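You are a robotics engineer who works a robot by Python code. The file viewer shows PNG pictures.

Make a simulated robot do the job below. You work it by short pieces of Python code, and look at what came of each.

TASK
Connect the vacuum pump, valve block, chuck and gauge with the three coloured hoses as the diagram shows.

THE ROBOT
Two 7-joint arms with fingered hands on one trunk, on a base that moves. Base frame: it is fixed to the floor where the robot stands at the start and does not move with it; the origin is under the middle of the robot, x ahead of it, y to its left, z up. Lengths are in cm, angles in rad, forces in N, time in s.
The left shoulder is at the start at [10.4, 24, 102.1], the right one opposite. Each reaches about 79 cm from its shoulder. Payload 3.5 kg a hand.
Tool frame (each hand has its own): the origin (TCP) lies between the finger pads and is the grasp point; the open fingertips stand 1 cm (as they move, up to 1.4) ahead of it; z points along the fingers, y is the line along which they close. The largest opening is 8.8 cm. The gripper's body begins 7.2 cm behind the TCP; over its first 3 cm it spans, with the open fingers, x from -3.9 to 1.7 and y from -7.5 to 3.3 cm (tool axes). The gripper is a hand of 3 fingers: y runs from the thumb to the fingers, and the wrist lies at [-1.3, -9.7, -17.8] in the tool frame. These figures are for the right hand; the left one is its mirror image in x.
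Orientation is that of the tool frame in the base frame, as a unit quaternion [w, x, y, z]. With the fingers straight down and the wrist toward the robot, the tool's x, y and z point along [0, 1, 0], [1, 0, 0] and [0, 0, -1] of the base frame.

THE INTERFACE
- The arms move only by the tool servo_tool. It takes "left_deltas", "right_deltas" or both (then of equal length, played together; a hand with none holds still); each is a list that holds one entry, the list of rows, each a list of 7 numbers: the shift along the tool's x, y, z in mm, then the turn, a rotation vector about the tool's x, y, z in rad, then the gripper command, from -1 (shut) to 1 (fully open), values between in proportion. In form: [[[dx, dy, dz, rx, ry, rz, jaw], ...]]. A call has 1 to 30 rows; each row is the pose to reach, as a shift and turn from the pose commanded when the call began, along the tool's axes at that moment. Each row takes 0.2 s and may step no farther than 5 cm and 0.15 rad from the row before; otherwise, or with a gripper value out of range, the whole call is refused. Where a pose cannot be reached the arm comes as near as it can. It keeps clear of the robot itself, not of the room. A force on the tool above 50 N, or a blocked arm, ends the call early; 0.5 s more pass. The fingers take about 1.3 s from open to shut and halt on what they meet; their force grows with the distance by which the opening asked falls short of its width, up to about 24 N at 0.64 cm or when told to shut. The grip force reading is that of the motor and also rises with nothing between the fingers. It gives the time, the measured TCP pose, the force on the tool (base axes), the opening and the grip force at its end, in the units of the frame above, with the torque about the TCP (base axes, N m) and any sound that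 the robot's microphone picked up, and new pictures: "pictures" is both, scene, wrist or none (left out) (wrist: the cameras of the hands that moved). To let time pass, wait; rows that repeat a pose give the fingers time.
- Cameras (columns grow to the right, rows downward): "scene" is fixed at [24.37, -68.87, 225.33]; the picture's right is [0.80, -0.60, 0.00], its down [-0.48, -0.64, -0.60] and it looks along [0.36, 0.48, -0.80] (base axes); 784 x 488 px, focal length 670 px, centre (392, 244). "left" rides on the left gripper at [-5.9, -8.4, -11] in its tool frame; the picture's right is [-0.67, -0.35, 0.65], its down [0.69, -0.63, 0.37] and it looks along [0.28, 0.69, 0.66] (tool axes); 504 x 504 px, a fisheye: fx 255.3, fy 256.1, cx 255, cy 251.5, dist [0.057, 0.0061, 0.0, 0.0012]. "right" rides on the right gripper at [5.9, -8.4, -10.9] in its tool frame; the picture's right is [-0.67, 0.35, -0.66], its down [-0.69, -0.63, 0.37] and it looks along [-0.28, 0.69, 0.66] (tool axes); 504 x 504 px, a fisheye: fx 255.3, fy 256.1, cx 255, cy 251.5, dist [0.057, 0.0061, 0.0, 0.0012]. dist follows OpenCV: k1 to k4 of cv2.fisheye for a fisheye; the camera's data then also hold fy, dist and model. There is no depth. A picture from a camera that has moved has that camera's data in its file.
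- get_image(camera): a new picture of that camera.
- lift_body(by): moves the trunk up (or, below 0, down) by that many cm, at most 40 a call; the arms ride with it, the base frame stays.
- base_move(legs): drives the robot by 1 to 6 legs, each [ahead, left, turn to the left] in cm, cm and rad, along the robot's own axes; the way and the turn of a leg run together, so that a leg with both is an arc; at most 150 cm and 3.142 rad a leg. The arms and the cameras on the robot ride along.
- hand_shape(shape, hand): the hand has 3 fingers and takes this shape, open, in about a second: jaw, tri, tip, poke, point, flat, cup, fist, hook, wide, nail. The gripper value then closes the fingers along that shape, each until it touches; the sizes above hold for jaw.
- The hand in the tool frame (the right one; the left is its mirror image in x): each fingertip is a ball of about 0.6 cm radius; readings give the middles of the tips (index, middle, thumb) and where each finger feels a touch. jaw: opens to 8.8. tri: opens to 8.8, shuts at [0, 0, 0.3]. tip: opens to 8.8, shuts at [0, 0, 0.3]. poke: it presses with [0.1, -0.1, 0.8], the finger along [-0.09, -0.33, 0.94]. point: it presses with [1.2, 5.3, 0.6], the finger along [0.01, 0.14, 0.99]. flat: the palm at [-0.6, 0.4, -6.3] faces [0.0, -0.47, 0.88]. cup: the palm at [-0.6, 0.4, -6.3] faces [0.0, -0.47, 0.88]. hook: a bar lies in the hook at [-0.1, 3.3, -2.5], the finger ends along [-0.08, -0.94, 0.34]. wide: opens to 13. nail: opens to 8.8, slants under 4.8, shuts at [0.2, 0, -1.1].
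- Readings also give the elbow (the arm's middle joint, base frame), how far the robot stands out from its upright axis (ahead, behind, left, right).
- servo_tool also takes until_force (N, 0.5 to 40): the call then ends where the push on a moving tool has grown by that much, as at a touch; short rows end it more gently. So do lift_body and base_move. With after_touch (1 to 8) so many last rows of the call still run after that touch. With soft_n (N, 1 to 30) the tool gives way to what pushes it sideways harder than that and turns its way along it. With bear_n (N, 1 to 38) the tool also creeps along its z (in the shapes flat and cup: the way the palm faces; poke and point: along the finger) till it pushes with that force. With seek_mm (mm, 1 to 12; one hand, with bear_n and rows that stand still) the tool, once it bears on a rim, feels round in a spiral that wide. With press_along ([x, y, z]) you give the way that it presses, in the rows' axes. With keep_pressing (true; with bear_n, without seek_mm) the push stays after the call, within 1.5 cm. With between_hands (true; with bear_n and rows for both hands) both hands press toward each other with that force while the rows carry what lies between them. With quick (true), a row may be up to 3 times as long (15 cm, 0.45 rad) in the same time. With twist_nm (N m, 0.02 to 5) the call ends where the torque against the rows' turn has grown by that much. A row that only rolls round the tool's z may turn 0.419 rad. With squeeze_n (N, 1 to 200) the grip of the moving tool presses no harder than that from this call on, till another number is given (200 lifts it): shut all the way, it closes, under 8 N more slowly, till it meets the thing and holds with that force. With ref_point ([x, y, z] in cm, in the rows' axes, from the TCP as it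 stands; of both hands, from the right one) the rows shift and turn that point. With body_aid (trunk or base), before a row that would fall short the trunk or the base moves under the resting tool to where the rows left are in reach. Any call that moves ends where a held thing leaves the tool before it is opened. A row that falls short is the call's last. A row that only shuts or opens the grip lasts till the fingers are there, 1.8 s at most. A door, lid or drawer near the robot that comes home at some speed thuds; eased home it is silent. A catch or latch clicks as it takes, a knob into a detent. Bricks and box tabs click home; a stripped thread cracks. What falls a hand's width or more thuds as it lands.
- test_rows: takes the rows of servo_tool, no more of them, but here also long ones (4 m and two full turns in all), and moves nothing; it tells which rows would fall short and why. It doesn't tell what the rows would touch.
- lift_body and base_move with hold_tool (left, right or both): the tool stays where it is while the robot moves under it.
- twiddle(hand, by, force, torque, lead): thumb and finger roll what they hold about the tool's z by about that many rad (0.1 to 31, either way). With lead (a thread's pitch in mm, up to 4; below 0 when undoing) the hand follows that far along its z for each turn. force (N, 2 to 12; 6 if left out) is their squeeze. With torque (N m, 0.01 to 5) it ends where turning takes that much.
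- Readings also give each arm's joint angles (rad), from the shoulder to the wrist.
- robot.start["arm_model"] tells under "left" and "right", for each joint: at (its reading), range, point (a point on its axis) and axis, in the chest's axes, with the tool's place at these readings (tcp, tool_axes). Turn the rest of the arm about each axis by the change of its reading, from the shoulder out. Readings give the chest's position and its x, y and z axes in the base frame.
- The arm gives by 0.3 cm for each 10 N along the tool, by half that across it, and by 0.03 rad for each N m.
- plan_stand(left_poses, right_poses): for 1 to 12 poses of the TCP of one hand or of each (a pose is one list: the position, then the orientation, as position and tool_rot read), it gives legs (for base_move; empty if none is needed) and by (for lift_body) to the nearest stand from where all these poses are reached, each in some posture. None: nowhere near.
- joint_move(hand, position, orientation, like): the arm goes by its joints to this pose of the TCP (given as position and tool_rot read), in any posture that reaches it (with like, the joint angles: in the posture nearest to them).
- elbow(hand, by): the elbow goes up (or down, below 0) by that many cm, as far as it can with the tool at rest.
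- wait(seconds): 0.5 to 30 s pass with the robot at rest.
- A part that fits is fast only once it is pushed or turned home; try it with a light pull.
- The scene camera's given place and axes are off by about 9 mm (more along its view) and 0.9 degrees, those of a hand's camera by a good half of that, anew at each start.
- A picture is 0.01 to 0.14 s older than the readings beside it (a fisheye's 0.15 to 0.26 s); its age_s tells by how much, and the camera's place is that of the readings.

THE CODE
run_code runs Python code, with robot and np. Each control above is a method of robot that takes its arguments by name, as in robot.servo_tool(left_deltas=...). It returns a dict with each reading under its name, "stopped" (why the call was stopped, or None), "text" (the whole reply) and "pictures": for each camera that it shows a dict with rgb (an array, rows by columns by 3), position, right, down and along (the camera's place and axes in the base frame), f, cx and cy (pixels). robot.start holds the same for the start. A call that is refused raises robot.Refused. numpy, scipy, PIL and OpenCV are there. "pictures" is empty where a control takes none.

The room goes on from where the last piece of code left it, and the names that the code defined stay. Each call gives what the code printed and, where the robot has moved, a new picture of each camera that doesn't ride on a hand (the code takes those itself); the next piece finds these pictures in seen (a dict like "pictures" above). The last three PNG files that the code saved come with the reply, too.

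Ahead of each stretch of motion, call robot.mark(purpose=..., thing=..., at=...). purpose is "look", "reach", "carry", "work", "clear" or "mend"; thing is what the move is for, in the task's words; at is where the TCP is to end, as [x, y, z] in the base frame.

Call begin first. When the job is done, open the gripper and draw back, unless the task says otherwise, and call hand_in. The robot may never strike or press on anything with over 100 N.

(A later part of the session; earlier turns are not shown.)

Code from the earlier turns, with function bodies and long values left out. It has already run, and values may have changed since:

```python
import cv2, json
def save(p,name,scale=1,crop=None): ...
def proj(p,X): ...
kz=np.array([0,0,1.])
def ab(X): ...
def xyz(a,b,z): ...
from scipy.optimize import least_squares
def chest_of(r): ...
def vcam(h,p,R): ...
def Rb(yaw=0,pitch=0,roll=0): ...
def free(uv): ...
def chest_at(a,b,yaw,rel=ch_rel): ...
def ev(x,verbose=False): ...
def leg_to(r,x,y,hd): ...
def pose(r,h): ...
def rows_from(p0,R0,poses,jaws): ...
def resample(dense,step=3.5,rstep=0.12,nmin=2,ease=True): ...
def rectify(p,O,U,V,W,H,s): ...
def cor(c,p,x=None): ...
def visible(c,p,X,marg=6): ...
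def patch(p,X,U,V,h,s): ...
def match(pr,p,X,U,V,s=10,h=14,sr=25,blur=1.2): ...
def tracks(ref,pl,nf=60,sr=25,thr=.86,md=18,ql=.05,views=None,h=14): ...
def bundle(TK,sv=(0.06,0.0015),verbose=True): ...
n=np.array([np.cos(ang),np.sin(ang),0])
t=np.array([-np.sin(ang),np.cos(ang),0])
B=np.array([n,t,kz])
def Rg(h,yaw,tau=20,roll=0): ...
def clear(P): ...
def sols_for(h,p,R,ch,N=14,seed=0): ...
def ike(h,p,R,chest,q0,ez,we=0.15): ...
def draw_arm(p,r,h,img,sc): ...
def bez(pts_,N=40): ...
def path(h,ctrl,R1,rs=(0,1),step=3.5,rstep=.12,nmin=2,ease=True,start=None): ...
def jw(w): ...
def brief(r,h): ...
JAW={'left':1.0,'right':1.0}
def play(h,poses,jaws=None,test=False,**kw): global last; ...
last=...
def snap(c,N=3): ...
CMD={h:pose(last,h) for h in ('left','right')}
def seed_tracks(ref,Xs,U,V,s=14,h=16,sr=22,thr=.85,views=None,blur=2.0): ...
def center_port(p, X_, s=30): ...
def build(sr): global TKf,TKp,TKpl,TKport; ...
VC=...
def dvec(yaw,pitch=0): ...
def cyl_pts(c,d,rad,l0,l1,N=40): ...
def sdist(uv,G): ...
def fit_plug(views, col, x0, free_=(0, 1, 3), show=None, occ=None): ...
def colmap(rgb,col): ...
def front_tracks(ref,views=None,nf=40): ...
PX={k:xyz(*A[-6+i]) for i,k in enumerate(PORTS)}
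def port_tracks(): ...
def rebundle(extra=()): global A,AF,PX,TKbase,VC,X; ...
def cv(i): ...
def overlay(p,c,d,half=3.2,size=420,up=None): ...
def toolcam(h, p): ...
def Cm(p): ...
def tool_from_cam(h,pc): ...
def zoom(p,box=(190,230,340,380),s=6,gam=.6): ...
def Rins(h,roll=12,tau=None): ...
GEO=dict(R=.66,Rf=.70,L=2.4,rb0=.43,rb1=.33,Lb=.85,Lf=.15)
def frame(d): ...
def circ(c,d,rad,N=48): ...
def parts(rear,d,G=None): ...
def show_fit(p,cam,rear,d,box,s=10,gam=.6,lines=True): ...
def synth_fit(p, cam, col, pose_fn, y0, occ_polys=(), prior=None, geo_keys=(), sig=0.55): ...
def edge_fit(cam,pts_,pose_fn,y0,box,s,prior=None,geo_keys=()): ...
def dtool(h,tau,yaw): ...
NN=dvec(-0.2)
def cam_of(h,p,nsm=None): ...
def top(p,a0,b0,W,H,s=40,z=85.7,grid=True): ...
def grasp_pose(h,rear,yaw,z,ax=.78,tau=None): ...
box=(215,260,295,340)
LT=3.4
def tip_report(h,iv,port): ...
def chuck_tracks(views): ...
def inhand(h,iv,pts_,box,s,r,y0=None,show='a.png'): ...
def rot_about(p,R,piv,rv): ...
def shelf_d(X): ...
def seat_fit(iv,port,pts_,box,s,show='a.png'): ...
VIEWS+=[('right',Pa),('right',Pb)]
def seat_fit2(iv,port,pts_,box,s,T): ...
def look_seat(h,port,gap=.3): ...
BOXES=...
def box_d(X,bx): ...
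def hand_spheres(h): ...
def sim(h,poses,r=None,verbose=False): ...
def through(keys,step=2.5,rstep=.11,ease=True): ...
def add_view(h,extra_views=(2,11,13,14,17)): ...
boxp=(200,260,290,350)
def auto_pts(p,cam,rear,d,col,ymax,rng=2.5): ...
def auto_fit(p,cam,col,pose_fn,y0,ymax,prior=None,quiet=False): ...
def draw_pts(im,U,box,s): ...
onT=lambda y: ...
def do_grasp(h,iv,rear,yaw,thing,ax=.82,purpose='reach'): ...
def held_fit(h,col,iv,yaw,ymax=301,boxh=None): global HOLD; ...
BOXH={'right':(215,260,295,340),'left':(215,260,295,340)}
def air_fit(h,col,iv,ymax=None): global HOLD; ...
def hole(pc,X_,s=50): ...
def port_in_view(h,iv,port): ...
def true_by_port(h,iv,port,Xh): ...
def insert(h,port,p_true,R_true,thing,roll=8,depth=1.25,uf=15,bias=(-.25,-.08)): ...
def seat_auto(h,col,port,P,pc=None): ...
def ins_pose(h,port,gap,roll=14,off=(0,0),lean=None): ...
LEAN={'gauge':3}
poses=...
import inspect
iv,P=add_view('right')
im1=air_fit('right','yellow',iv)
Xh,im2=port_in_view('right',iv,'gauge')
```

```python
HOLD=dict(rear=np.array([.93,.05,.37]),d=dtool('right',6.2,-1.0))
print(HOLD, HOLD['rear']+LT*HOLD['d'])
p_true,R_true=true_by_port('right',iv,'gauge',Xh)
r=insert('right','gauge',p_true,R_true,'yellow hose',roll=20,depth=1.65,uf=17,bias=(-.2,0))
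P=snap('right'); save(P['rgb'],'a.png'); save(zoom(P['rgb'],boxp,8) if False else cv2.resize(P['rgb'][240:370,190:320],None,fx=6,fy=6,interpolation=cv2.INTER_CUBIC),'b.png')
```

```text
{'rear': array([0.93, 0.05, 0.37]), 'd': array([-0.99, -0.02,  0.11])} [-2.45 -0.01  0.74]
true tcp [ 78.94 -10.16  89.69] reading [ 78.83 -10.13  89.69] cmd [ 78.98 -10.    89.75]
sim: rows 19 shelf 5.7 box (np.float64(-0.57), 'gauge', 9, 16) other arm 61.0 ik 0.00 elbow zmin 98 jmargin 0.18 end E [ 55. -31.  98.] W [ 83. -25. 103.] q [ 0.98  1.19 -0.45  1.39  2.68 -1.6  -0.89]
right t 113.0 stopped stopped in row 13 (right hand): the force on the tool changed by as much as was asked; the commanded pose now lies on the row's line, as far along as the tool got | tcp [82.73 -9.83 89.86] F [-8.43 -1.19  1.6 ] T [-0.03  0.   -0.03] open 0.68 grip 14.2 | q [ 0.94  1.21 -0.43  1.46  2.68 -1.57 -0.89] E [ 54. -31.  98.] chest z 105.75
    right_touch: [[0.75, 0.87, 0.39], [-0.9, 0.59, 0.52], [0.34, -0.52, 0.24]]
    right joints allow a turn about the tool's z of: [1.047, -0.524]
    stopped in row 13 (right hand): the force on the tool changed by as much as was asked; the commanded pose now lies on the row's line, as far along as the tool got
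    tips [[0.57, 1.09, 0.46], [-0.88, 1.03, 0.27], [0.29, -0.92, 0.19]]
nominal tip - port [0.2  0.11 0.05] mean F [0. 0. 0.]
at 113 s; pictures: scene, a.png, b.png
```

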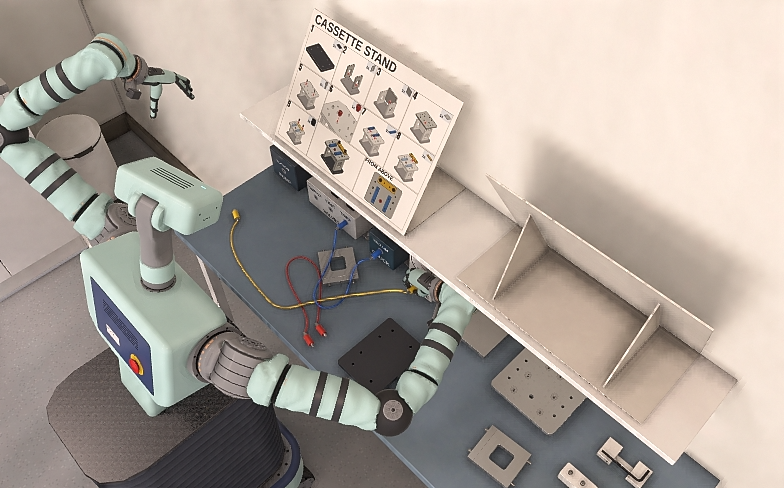

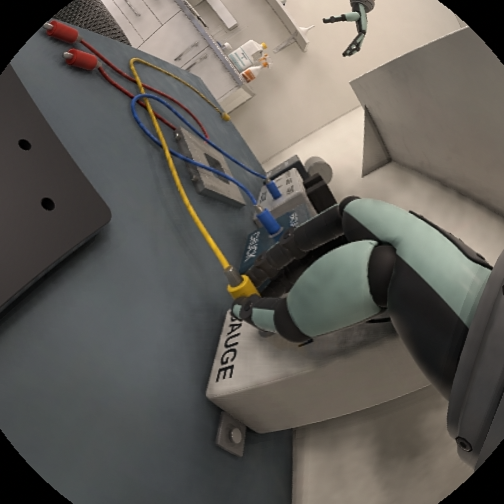

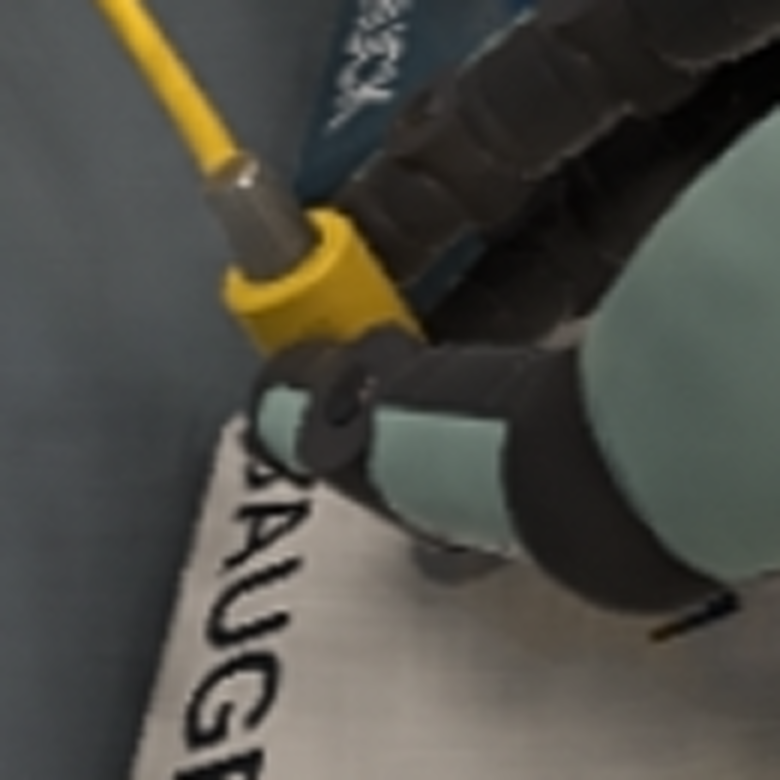

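```python
iv0=iv; HOLD0=dict(HOLD)
iv,P=add_view('right')
HOLD=dict(rear=np.array([1.25,.2,.33]),d=dtool('right',6,-9))
im1=air_fit('right','yellow',iv)
save(im1,'b.png')
pt,Rt=tool_from_cam('right',cv(iv))
print('tip - port',B@(pt+Rt@(HOLD['rear']+LT*HOLD['d'])-PX['gauge']),'rear',B@(pt+Rt@HOLD['rear']-PX['gauge']),'d',B@(Rt@HOLD['d']))
```

```text
view 40 tracks 0 true tcp [82.71 -9.91 89.98] true-cmd [-0.02 -0.08  0.12] rot [ 0.15 -0.19 -0.1 ]
auto n {'sl': 31, 'barb': 13} rms 0.36 y [ 1.33  0.28  0.34  7.46 -7.29]
in tool rear [1.33 0.28 0.34] d [-0.98 -0.13  0.13] tip [-2.01 -0.15  0.77] | touch mid y 0.10 yaw -9.6
tip - port [-0.23 -0.09  0.02] rear [-3.62  0.23  0.04] d [ 1.   -0.09 -0.  ]
at 113 s; pictures: b.png
```

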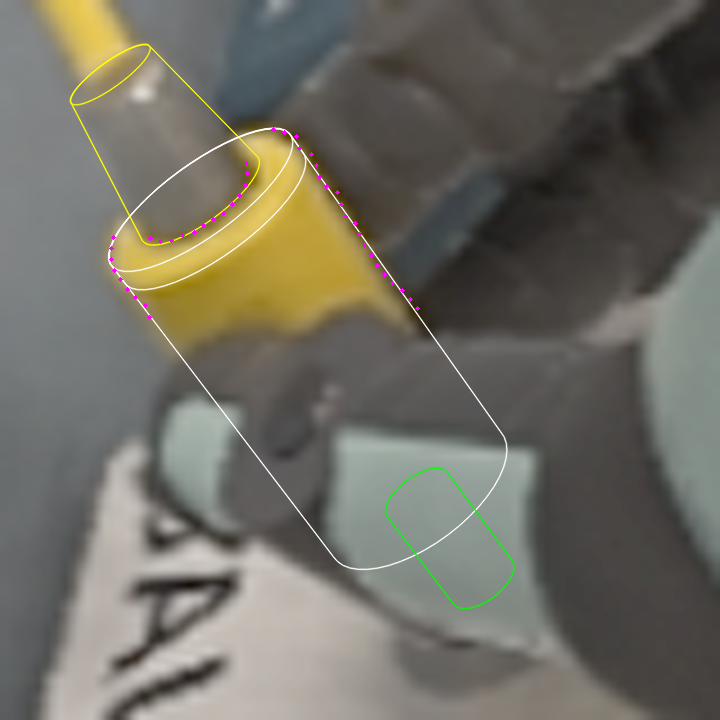

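```python
for i,(h,Pv) in enumerate(VIEWS):
    pc=cv(i); uv=proj(pc,PX['gauge']); print(i,h,ab(pc['position']).round(1),uv.round(0),round(np.linalg.norm(pc['position']-PX['gauge']),1))
```

```text
0 scene [ 16.2 -70.4 224.1] [420. 283.] 162.9
1 left [ 31.9  23.8 129.4] [346. 101.] 74.5
2 right [ 39.1   4.4 134. ] [228. 220.] 65.6
3 left [ 31.9  23.9 162.4] [386. 173.] 96.3
4 right [ 39.1   4.5 167. ] [174. 264.] 91.2
5 left [ 56.2  24.4 162.6] [483. 198.] 85.6
6 right [ 67.9   7.3 167. ] [145. 361.] 81.2
7 right [ 88.  -49.2 165.3] [198. 224.] 85.5
8 right [ 68.3  -4.5 152.3] [376.  60.] 65.2
9 right [ 64.7  15.3 152.1] [455.  56.] 70.5
10 left [ 55.8  45.3 162.5] [504. 152.] 96.0
11 right [ 57.1  15.5 139.6] [ 12. 497.] 62.6
12 left [ 55.8  45.3 131.7] [505.  62.] 75.3
13 right [ 56.9  15.3 108.8] [ 99. 650.] 42.3
14 right [68.7 19.2 96.7] [ 12. 908.] 34.0
15 right [71.2 19.4 94.3] [  -8. 1031.] 32.7
16 right [71.1 19.2 94.4] [  -6. 1024.] 32.5
17 right [70.3 16.2 97.4] [ 55. 941.] 30.9
18 right [69.   3.1 97.9] [185. 717.] 22.2
19 right [70.5 14.  97.3] [273. 732.] 28.9
20 right [70.5 14.  95.9] [289. 755.] 28.6
21 right [69.9  8.6 97.5] [276. 778.] 25.1
22 right [71.8 -6.5 97.5] [272. 599.] 15.8
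23 right [75.4 -6.5 97.4] [220. 605.] 12.9
24 right [75.3 -6.1 97.3] [210. 604.] 13.0
25 right [75.8 -6.4 97.1] [190. 606.] 12.4
26 right [75.7 -4.9 98.8] [150. 574.] 14.1
27 right [75.5 -4.9 98.5] [158. 580.] 14.0
28 right [76.2 -5.  98.8] [159. 582.] 13.7
29 right [75.9 -5.2 98.7] [169. 577.] 13.8
30 right [75.7 -5.2 98.7] [173. 577.] 13.9
31 right [75.1 -4.9 98.6] [177. 573.] 14.4
32 right [75.8 -4.8 98.6] [161. 575.] 13.9
33 right [72.1 26.4 97.2] [  -0. 1039.] 39.2
34 right [72.1 26.1 96. ] [  30. 1060.] 38.6
35 right [72.4  7.1 98.5] [128. 868.] 22.9
36 right [80.8 24.  97.2] [-683.  -20.] 34.9
37 right [81.  24.  95.9] [-704.  -69.] 34.6
38 right [81.  24.1 95.9] [-702.  -72.] 34.6
39 right [ 71.1 -20.9  95.7] [302. 349.] 18.9
40 right [ 75.6 -21.2  96. ] [269. 325.] 16.2
at 113 s; pictures: none, as the robot has not moved
```

```python
def rawc(i): c,p=VIEWS[i]; return cor(c,p)
def rect_face(pc,a0,s=50,W=11,H=11):
    O=xyz(a0,-5,95.5); return rectify(pc,O,-t,-kz,W,H,s)
ims=[]
for i in (39,40):
    pc=rawc(i); pt,Rt=tool_from_cam('right',pc); print(i,'raw tool',ab(pt),'VC',VC[i][:3],np.degrees(VC[i][3:]))
    im=rect_face(pc,84.95); im=np.clip(255*(im/255.)**.7,0,255).astype(np.uint8)
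    ims.append(im)
    print(ab(hole(pc,xyz(84.95,-9.75,89.55))))
g=[cv2.cvtColor(x,cv2.COLOR_RGB2GRAY) for x in ims]
save(np.hstack(ims+[np.dstack([g[0],g[1],g[1]])]),'a.png')
```

```text
39 raw tool [ 78.94 -10.07  89.65] VC [ 0.02 -0.02 -0.01] [0.02 0.02 0.  ]
[84.95 -9.73 89.51]
40 raw tool [82.71 -9.91 89.98] VC [0. 0. 0.] [0. 0. 0.]
[84.95 -9.8  90.15]
at 113 s; pictures: a.png
```

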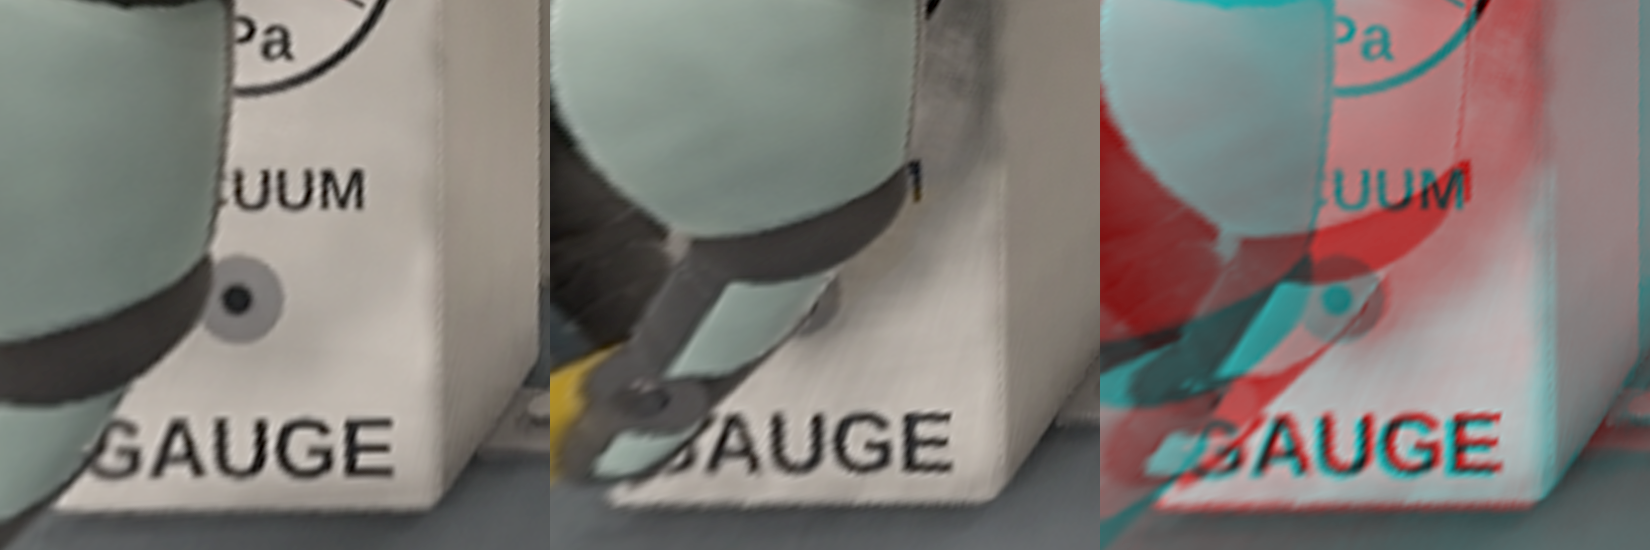

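```python
ims=[]
for port,vs in (('gauge',(39,40,2)),('chuck',(18,22,35,39)),('two',(14,17,19,33,35)),('one',(14,17,33,34))):
    for i in vs:
        pc=cv(i); Xp=PX[port]; im=rectify(pc,Xp+2.5*t+1.5*kz,-t,-kz,5,7.5,40); im=np.clip(255*(im/255.)**.6,0,255).astype(np.uint8)
        zt=Xp[2]+1.5
        cv2.line(im,(0,int((zt-85)*40)),(40,int((zt-85)*40)),(255,0,0),1); cv2.line(im,(160,int((zt-85)*40)),(200,int((zt-85)*40)),(255,0,0),1)
        cv2.circle(im,(100,60),36,(255,255,0),1)
        cv2.putText(im,'%s %d'%(port,i),(2,12),0,.45,(0,255,0),1); ims.append(im)
save(np.vstack([np.hstack(ims[:8]),np.hstack(ims[8:16])]),'a.png')
```

```text
at 113 s; pictures: a.png
```

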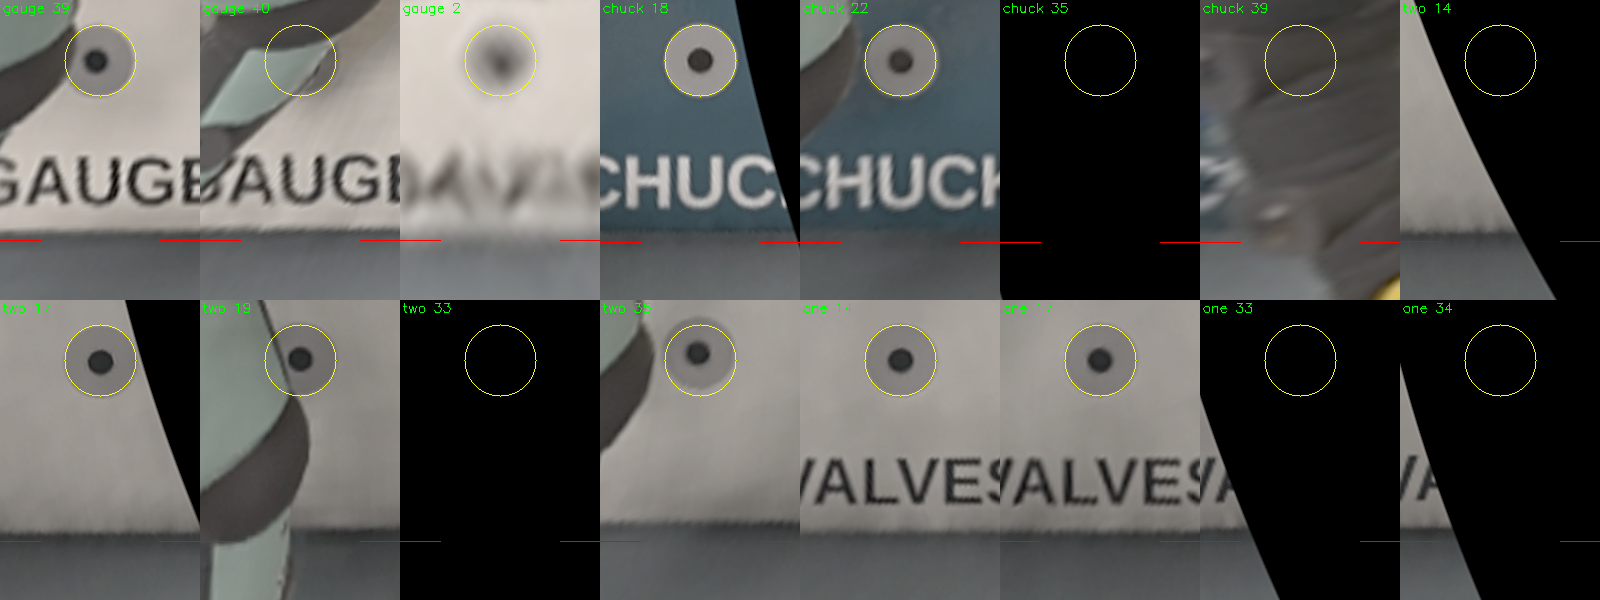

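```python
p0,R0=CMD['right']; pt,Rt=tool_from_cam('right',cv(40)); p0=(p0+pt)/2; CMD['right']=(p0,R0)
ps=[(p0-NN*x,R0) for x in (.4,.8,1.0)]
robot.mark(purpose='mend',thing='yellow hose',at=ps[-1][0].round(1).tolist())
r=play('right',ps,-1)
iv,P=add_view('right')
HOLD=dict(rear=np.array([1.1,.12,.35]),d=dtool('right',6.5,-4))
im1=air_fit('right','yellow',iv)
save(im1,'b.png')
pt,Rt=tool_from_cam('right',cv(iv))
print('tip - port',B@(pt+Rt@(HOLD['rear']+LT*HOLD['d'])-PX['gauge']),'rear',B@(pt+Rt@HOLD['rear']-PX['gauge']),'d',B@(Rt@HOLD['d']))
im=rect_face(cv(iv),85.06); save(np.clip(255*(im/255.)**.7,0,255).astype(np.uint8),'a.png')
```

```text
right t 114.2 stopped None | tcp [81.82 -9.79 89.74] F [-0.12  0.62 -0.5 ] T [-0.01 -0.03 -0.02] open 0.46 grip 14.1 | q [ 0.9   1.24 -0.41  1.51  2.68 -1.54 -0.88] E [ 53. -32.  99.] chest z 105.52
    right_touch: [[0.31, 0.58, 0.38], [-1.13, 0.74, 0.8], [-0.21, -0.59, 0.4]]
    right joints allow a turn about the tool's z of: [1.047, -0.524]
    tips [[0.42, 0.84, 0.38], [-0.92, 1.15, 0.38], [-0.3, -0.87, 0.37]]
view 41 tracks 0 true tcp [81.9  -9.8  89.78] true-cmd [ 0.18  0.06 -0.14] rot [ 0.12 -0.13 -0.14]
code64:17: RuntimeWarning: invalid value encountered in scalar divide
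  w=np.maximum(gr-.6*gr[k],0); out[key].append((q+nr*(w@ss[4:-4]/w.sum()),gr[k]))
auto n {'sl': 26, 'barb': 7} rms 0.43 y [ 0.89 -0.13  0.36  8.02  3.85]
in tool rear [ 0.89 -0.13  0.36] d [-0.99  0.07  0.14] tip [-2.47  0.1   0.84] | touch mid y 0.03 yaw 6.3
tip - port [-0.59  0.27 -0.07] rear [-3.98 -0.04 -0.25] d [0.99 0.09 0.05]
at 114 s; pictures: scene, b.png, a.png
```

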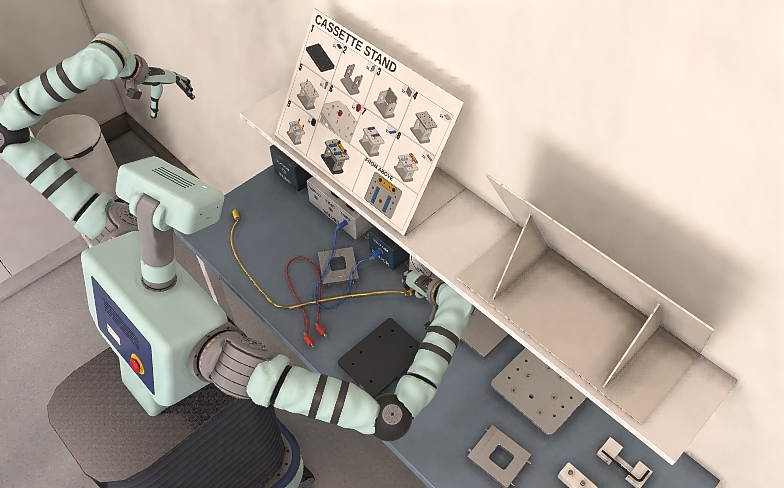

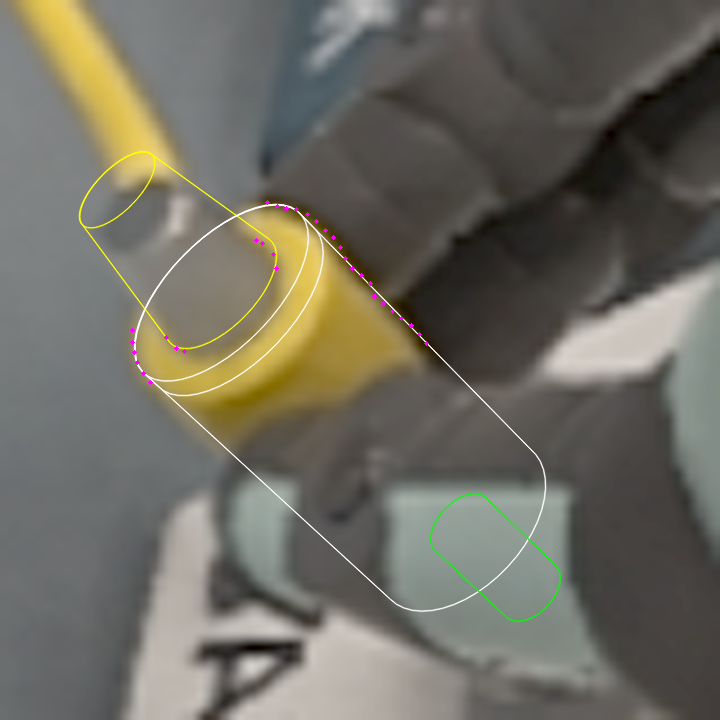

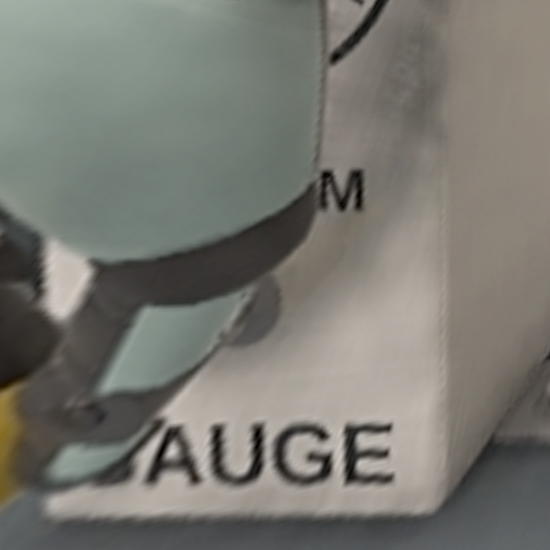

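```python
print(GEO, BOXH)
ims=[]
for i in (39,41):
    Pv=VIEWS[i][1]; im=cv2.resize(Pv['rgb'][262:322,215:275],None,fx=14,fy=14,interpolation=cv2.INTER_CUBIC); im=np.clip(255*(im/255.*1.25)**.8,0,255).astype(np.uint8); ims.append(im)
save(np.hstack(ims),'a.png')
```

```text
{'R': 0.7, 'Rf': 0.7, 'L': 2.6, 'rb0': 0.45, 'rb1': 0.3, 'Lb': 1.0, 'Lf': 0.15} {'right': (215, 260, 295, 340), 'left': (215, 260, 295, 340)}
at 114 s; pictures: a.png
```

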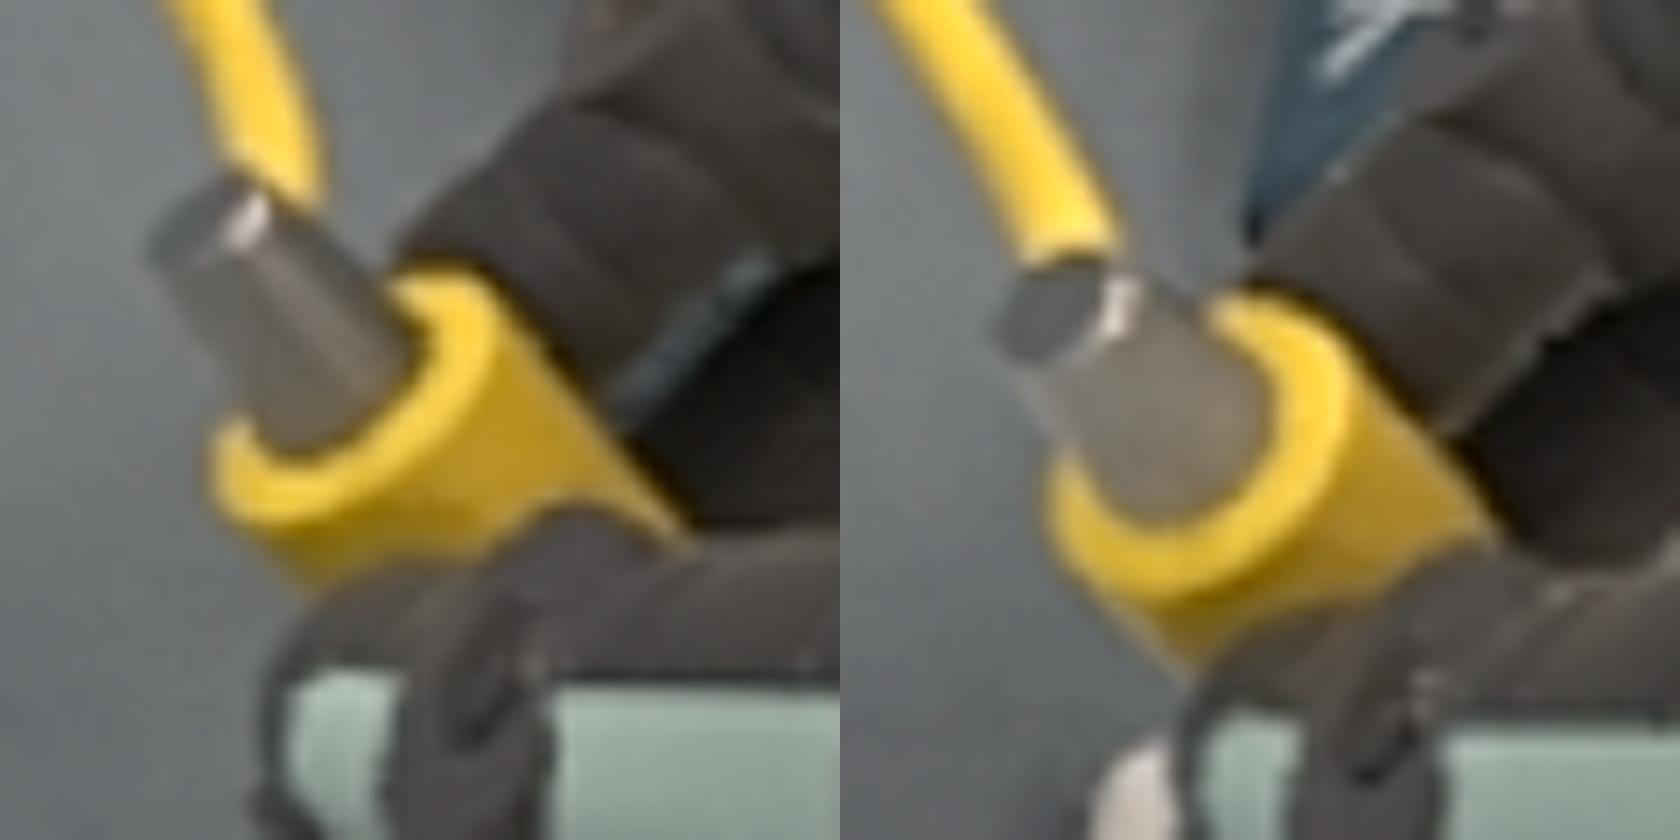

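```python
def hand_fit(h,Pv,org,sc,pts,y0,prior=None,wb=2.):
    tc=toolcam(h,Pv); px=lambda L:np.array(L,float).reshape(-1,2)/sc+np.array(org)-.5
    def f(y):
        rear,d=np.array(y[:3]),dtool(h,y[3],y[4]); Pp=parts(rear,d); out=[]
        if 'bend' in pts: out.append(wb*(proj(tc,rear-GEO['Lb']*d)-px(pts['bend'])[0]))
        out.append(sdist(proj(tc,Pp['ring']),px(pts['ring']))-y[5])
        out.append(sdist(proj(tc,Pp['sl']),px(pts['side']))-y[5])
        if 'base' in pts: out.append(sdist(proj(tc,circ(rear,d,GEO['rb0'])),px(pts['base']))+y[5])
        return np.r_[np.concatenate(out)/.5,y[5]/.5,prior(y) if prior else []]
    so=least_squares(f,list(y0)+[0],x_scale='jac'); y=so.x; rear,d=np.array(y[:3]),dtool(h,y[3],y[4])
    J=so.jac; C=np.linalg.inv(J.T@J)
    print('y',y,'sd',np.sqrt(np.diag(C)),'rms',np.sqrt(np.mean(so.fun**2))*.5,'tip',rear+LT*d)
    return rear,d,show_fit(Pv,tc,rear,d,BOXH[h],9)
p41=dict(bend=[(218,312)],ring=[(x-840,y) for x,y in [(1050,490),(1065,550),(1110,590),(1160,600),(1220,578),(1280,525),(1325,465),(1348,400),(1340,345),(1300,305),(1255,293),(1215,305)]],
 side=[(260,600),(305,643),(350,685),(540,390),(598,455),(655,520)],base=[(x-840,y) for x,y in [(1085,480),(1120,520),(1170,532),(1230,505),(1265,450),(1272,400),(1250,355)]])
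p39=dict(bend=[(200,225)],ring=[(212,465),(225,510),(275,530),(340,505),(420,445),(480,375),(497,320),(475,280),(435,268),(395,280)],side=[(255,545),(283,572),(310,598),(530,345),(607,440),(685,535)],base=[(255,435),(300,455),(350,440),(400,395),(420,350),(408,318)])
r39,d39,i39=hand_fit('right',VIEWS[39][1],(215,262),14,p39,[.95,.05,.37,6,0],prior=lambda y:[(y[1]+abs(y[0])*np.radians(y[4])-.06)/.05])
r41,d41,i41=hand_fit('right',VIEWS[41][1],(215,262),14,p41,[.85,-.1,.37,15,8],prior=lambda y:[(y[1]+abs(y[0])*np.radians(y[4])-.05)/.05])
save(np.hstack([i39,i41]),'a.png')
for i,(rr,dd) in ((39,(r39,d39)),(41,(r41,d41))):
    pt,Rt=tool_from_cam('right',cv(i)); print(i,'tip - port',B@(pt+Rt@(rr+LT*dd)-PX['gauge']),'d',B@Rt@dd)
```

```text
y [ 0.88  0.12  0.51  9.51 -0.32  0.3 ] sd [0.03 0.05 0.06 1.13 0.98 0.11] rms 0.45995969491396443 tip [-2.48  0.1   1.07]
y [ 0.78 -0.1   0.47 20.21 12.01  0.24] sd [0.03 0.05 0.07 1.21 0.95 0.11] rms 0.373602017652589 tip [-2.34  0.61  1.62]
39 tip - port [-3.5  -0.1  -0.43] d [ 1.   -0.04 -0.01]
41 tip - port [-0.61  1.02 -0.64] d [ 0.95  0.29 -0.09]
at 114 s; pictures: a.png
```

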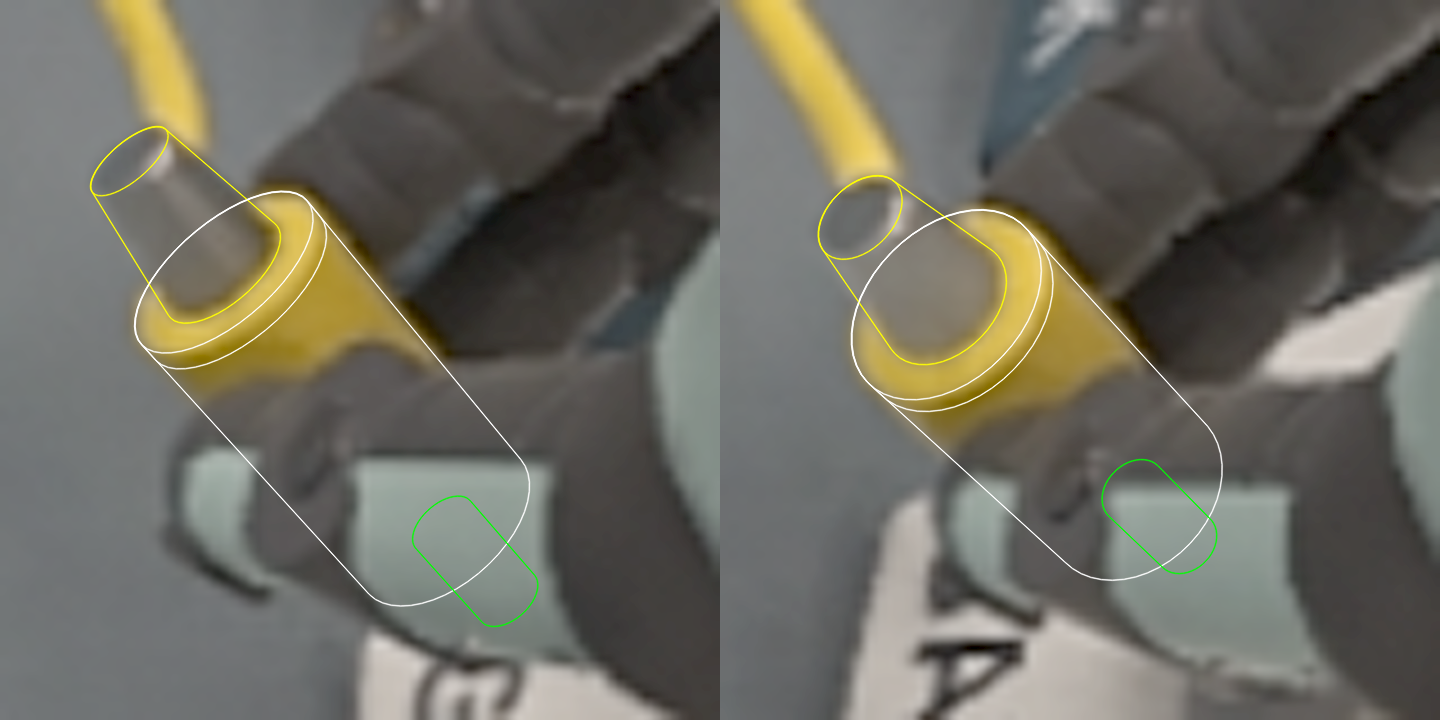

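```python
print([(c.round(1),r_) for c,r_ in hand_spheres('right')]); print(BOXES, LEAN)
im=top(cv(39),88,5,26,22,35); save(im,'a.png')
Pv=VIEWS[38][1]; im=cv2.resize(Pv['rgb'][262:322,215:275],None,fx=14,fy=14,interpolation=cv2.INTER_CUBIC); i1=np.clip(255*(im/255.*1.25)**.8,0,255).astype(np.uint8)
Pv=VIEWS[35][1]; im=cv2.resize(Pv['rgb'][262:322,215:275],None,fx=14,fy=14,interpolation=cv2.INTER_CUBIC); i2=np.clip(255*(im/255.*1.25)**.7,0,255).astype(np.uint8)
save(np.hstack([i1,i2]),'b.png')
```

```text
[(array([ -1.3,  -7.6, -15. ]), 3.3), (array([ -1.3,  -6.7, -13.8]), 3.3), (array([ -1.3,  -5.8, -12.6]), 3.3), (array([ -1.3,  -4.9, -11.4]), 3.3), (array([ -1.3,  -9.7, -17.8]), 6), (array([-0.2,  1.3, -6.8]), 2.2), (array([-0.3, -1.5, -8. ]), 2.4), (array([-1.1,  3. , -4. ]), 0.85), (array([-1. ,  2.4, -1.8]), 0.75), (array([-0.9,  1.3,  0.3]), 0.6), (array([ 0., -3., -3.]), 1.2), (array([  5.9,  -8.4, -10.9]), 2.6)]
{'valves': (84.85, 13.4, 32.4, 93.4), 'knobs': (86.3, 15.5, 24.5, 96.7), 'chuck': (84.9, -0.4, 8.4, 93.8), 'disc': (85.4, 0, 8, 96.6), 'gauge': (85.0, -13.8, -5.8, 101.2), 'pump': (84.75, 37.1, 48.2, 95.1), 'motor': (86, 37.5, 48, 101.6)} {'gauge': 3}
at 114 s; pictures: a.png, b.png
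```

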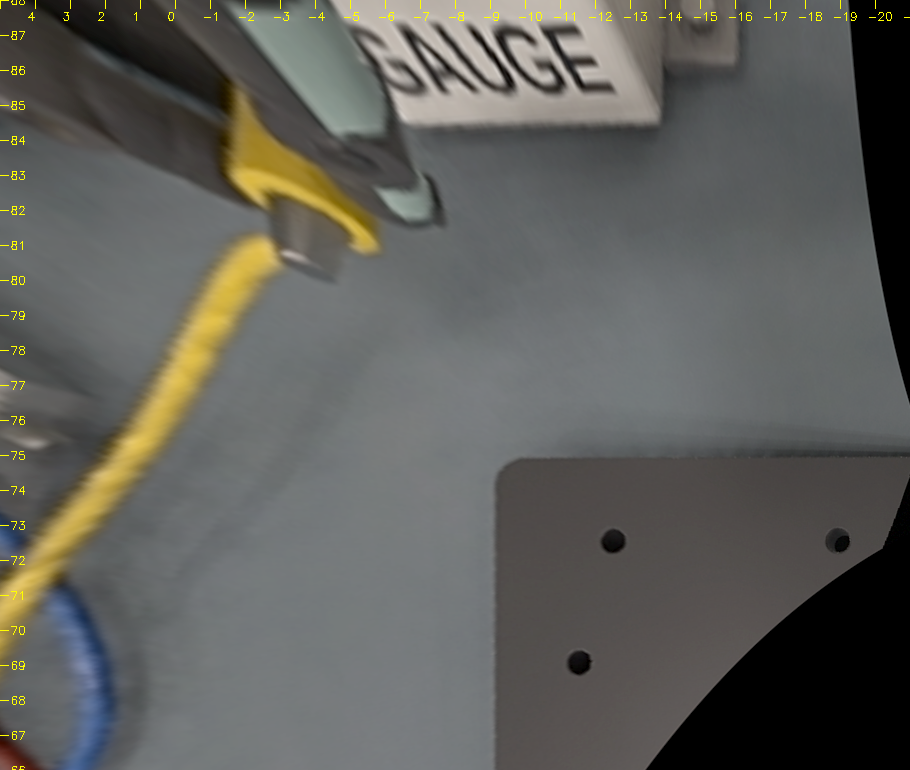

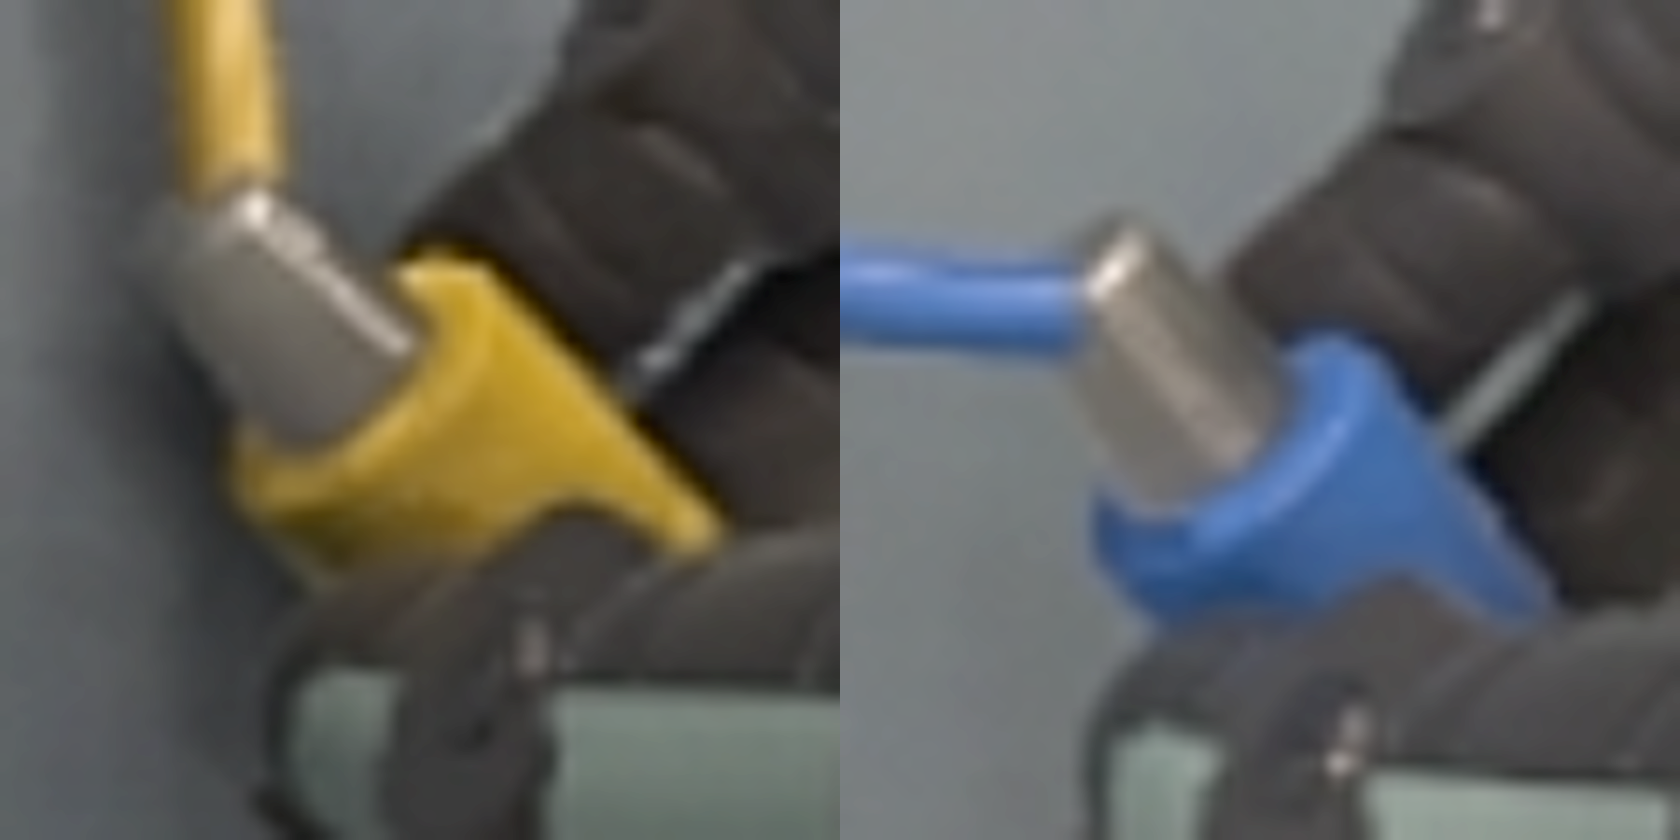

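```python
pt,Rt=tool_from_cam('right',cv(41)); CMD['right']=((pt+CMD['right'][0])/2,CMD['right'][1])
Rk=Rg('right',-3,6)
keys=[CMD['right'],(xyz(79.7,-9.5,89.1),Rg('right',-2,8,11)),(xyz(78.8,-9.3,87.5),Rk)]
ps=through(keys,step=1.2,rstep=.08)+[(xyz(78.8,-9.3,z),Rk) for z in (87.15,86.9)]
sim('right',ps); play('right',ps,-1,test=True)
robot.mark(purpose='mend',thing='yellow hose',at=ps[-1][0].round(1).tolist())
r=play('right',ps+[ps[-1]]*4,[-1]*len(ps)+[jw(1.3),jw(2.0),jw(2.8),jw(2.8)])
iv,P=add_view('right')
y,U=auto_fit(P,cv(iv),'yellow',onT,[78,-9.5,9],315)
rear,d=onT(y); save(draw_pts(show_fit(P,cv(iv),rear,d,box,9),U,box,9),'b.png'); save(P['rgb'],'a.png')
```

```text
sim: rows 8 shelf 3.6 box (np.float64(2.3), 'gauge', 9, 0) other arm 59.0 ik 0.00 elbow zmin 99 jmargin 0.22 end E [ 53. -33. 101.] W [ 78. -19. 105.] q [ 0.97  1.34 -0.56  1.77  2.36 -1.48 -0.57]
8 every row is in reach
right fingertips at the last pose, as now bent (base frame): [[79.0, 2.1, 86.4], [80.3, 2.3, 86.6], [79.8, 0.4, 86.5]]
right t 118.1 stopped None | tcp [78.85 -9.28 86.71] F [-0.27  0.24 -0.1 ] T [ 0.02 -0.01  0.  ] open 2.47 grip 0.1 | q [ 0.96  1.33 -0.56  1.77  2.35 -1.47 -0.58] E [ 52. -33. 101.] chest z 105.52
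    right joints allow a turn about the tool's z of: [2.443, -1.047]
    tips [[0.53, 1.98, 0.43], [-0.87, 2.0, 0.31], [-0.01, -2.01, 0.34]]
view 42 tracks 1 true tcp [78.87 -9.25 86.9 ] true-cmd [0.07 0.05 0.  ] rot [ 0.19 -0.1  -0.04]
auto n {'sl': 61, 'barb': 15} rms 0.38 y [77.8  -9.11 -0.07]
at 118 s; pictures: scene, b.png, a.png
```

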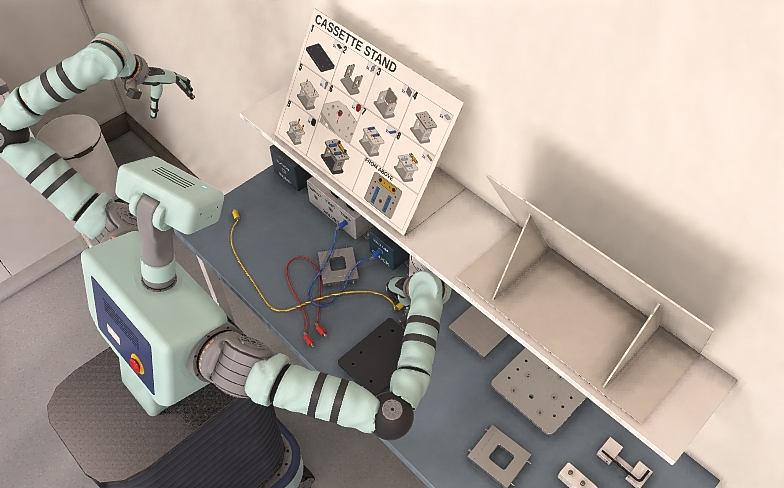

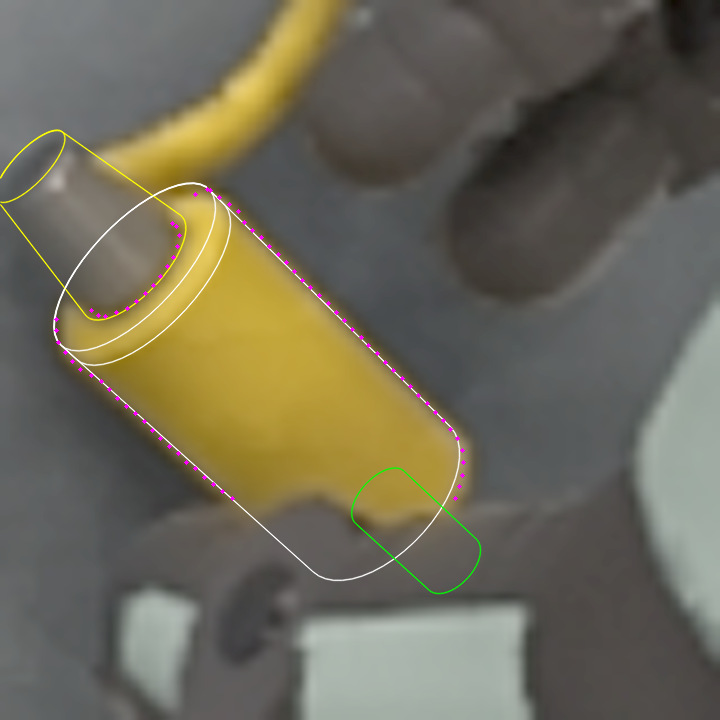

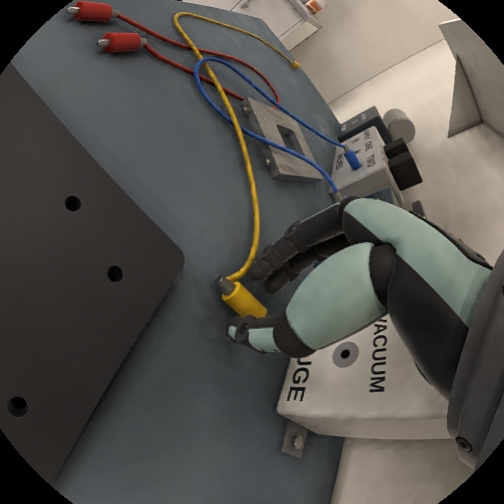

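```python
print({k:ab(v) for k,v in PX.items()})
im=top(cv(iv),82,-3,10,9,70,z=85.35); 
for x in (.5,-.9):
    c=ab(rear+.78*d-x*d); cv2.circle(im,(int((-3-(c[1]+2.0))*70),int((82-c[0])*70)),42,(0,255,0),1)
save(im,'a.png')
Xh,im2=port_in_view('right',iv,'gauge'); save(im2,'c.png')
for i in (39,42): print(i,ab(hole(rawc(i),PX['gauge'])),VC[i])
```

```text
{'pump': array([84.78, 42.66, 89.54]), 'sup': array([84.85, 29.04, 89.51]), 'one': array([84.88, 23.06, 89.53]), 'two': array([84.89, 17.05, 89.55]), 'chuck': array([84.96,  4.06, 89.58]), 'gauge': array([85.05, -9.74, 89.52])}
hole seen [85.05 -9.7  89.64] map [85.05 -9.74 89.52]
39 [85.05 -9.65 89.47] [ 0.02 -0.02 -0.01  0.    0.    0.  ]
42 [85.05 -9.67 89.7 ] [-0.04  0.04  0.04 -0.   -0.    0.  ]
at 118 s; pictures: a.png, c.png
```

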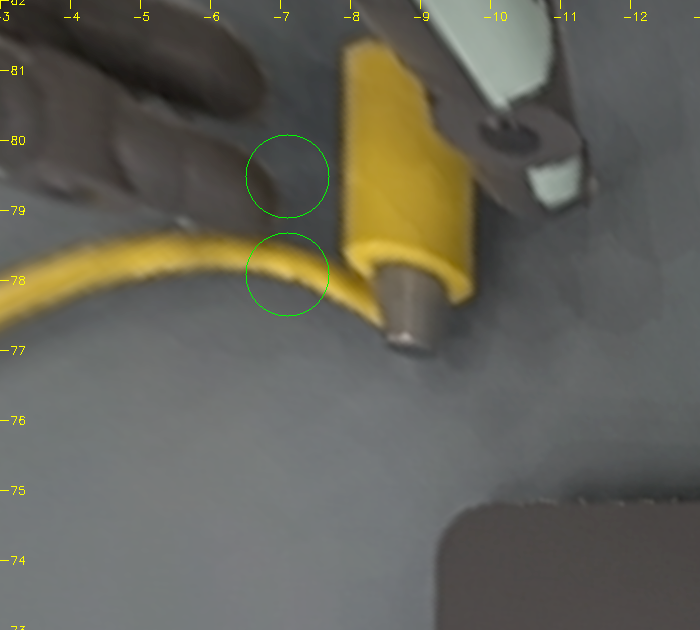

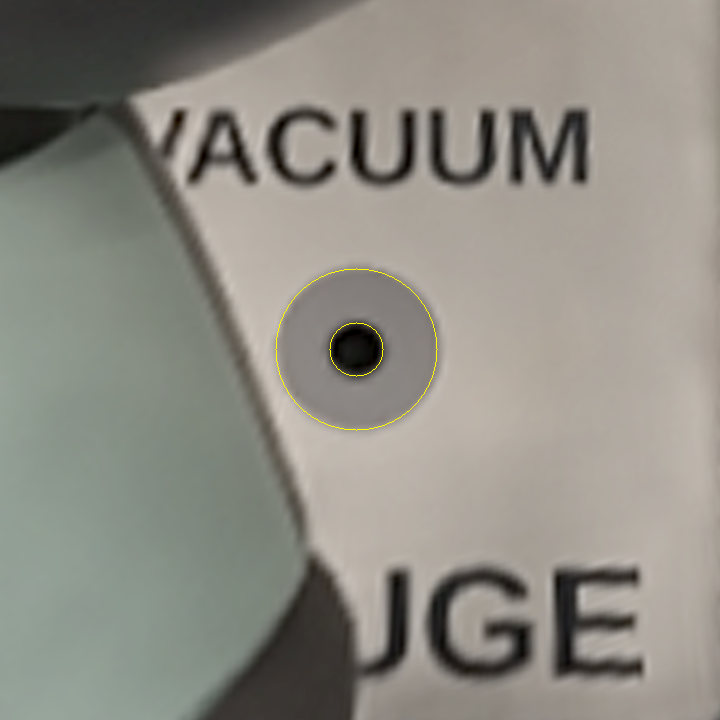

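```python
h='right'; pt,Rt=tool_from_cam(h,cv(iv)); pr=pose(last,h)[0]
CMD[h]=(np.array([pt[0],pt[1],86.84]),CMD[h][1])
g,Rk=grasp_pose(h,rear,0,86.22,ax=.78,tau=5); g=g+Rk[:,1]*.05
ps=[(g+1.0*n+.55*kz,Rk),(g+1.3*n+.1*kz,Rk),(g+.7*n+.05*kz,Rk),(g+.1*n+.03*kz,Rk),(g,Rk)]
sim(h,ps)
robot.mark(purpose='mend',thing='yellow hose',at=g.round(1).tolist())
r=play(h,ps,jw(2.8))
iv,P=add_view('right')
y,U=auto_fit(P,cv(iv),'yellow',onT,[77.8,-9.1,0],305)
rear2,d2=onT(y); bx=(195,245,295,345); save(draw_pts(show_fit(P,cv(iv),rear2,d2,bx,8),U,bx,8),'b.png')
pt,Rt=tool_from_cam(h,cv(iv)); print('rear in tool',Rt.T@(rear2-pt),Rt.T@d2)
```

```text
sim: rows 5 shelf 4.3 box (np.float64(1.52), 'gauge', 3, 1) other arm 59.3 ik 0.00 elbow zmin 100 jmargin 0.46 end E [ 53. -32. 101.] W [ 78. -19. 104.] q [ 0.98  1.31 -0.58  1.74  2.39 -1.52 -0.6 ]
right t 119.3 stopped None | tcp [78.54 -9.   86.3 ] F [ 0.63 -0.59  0.6 ] T [ 0.    0.01 -0.03] open 2.48 grip 0.0 | q [ 0.98  1.32 -0.57  1.75  2.38 -1.51 -0.6 ] E [ 53. -32. 101.] chest z 105.52
    right joints allow a turn about the tool's z of: [2.443, -1.047]
    tips [[0.53, 1.98, 0.43], [-0.87, 2.0, 0.31], [-0.01, -2.01, 0.34]]
view 43 tracks 2 true tcp [78.67 -8.99 86.21] true-cmd [ 0.09  0.07 -0.01] rot [-0.05 -0.12 -0.35]
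auto n {'sl': 42} rms 0.14 y [77.27 -9.15 -1.1 ]
rear in tool [ 1.44 -0.16  0.39] [-1.   -0.01  0.09]
at 120 s; pictures: scene, b.png
```

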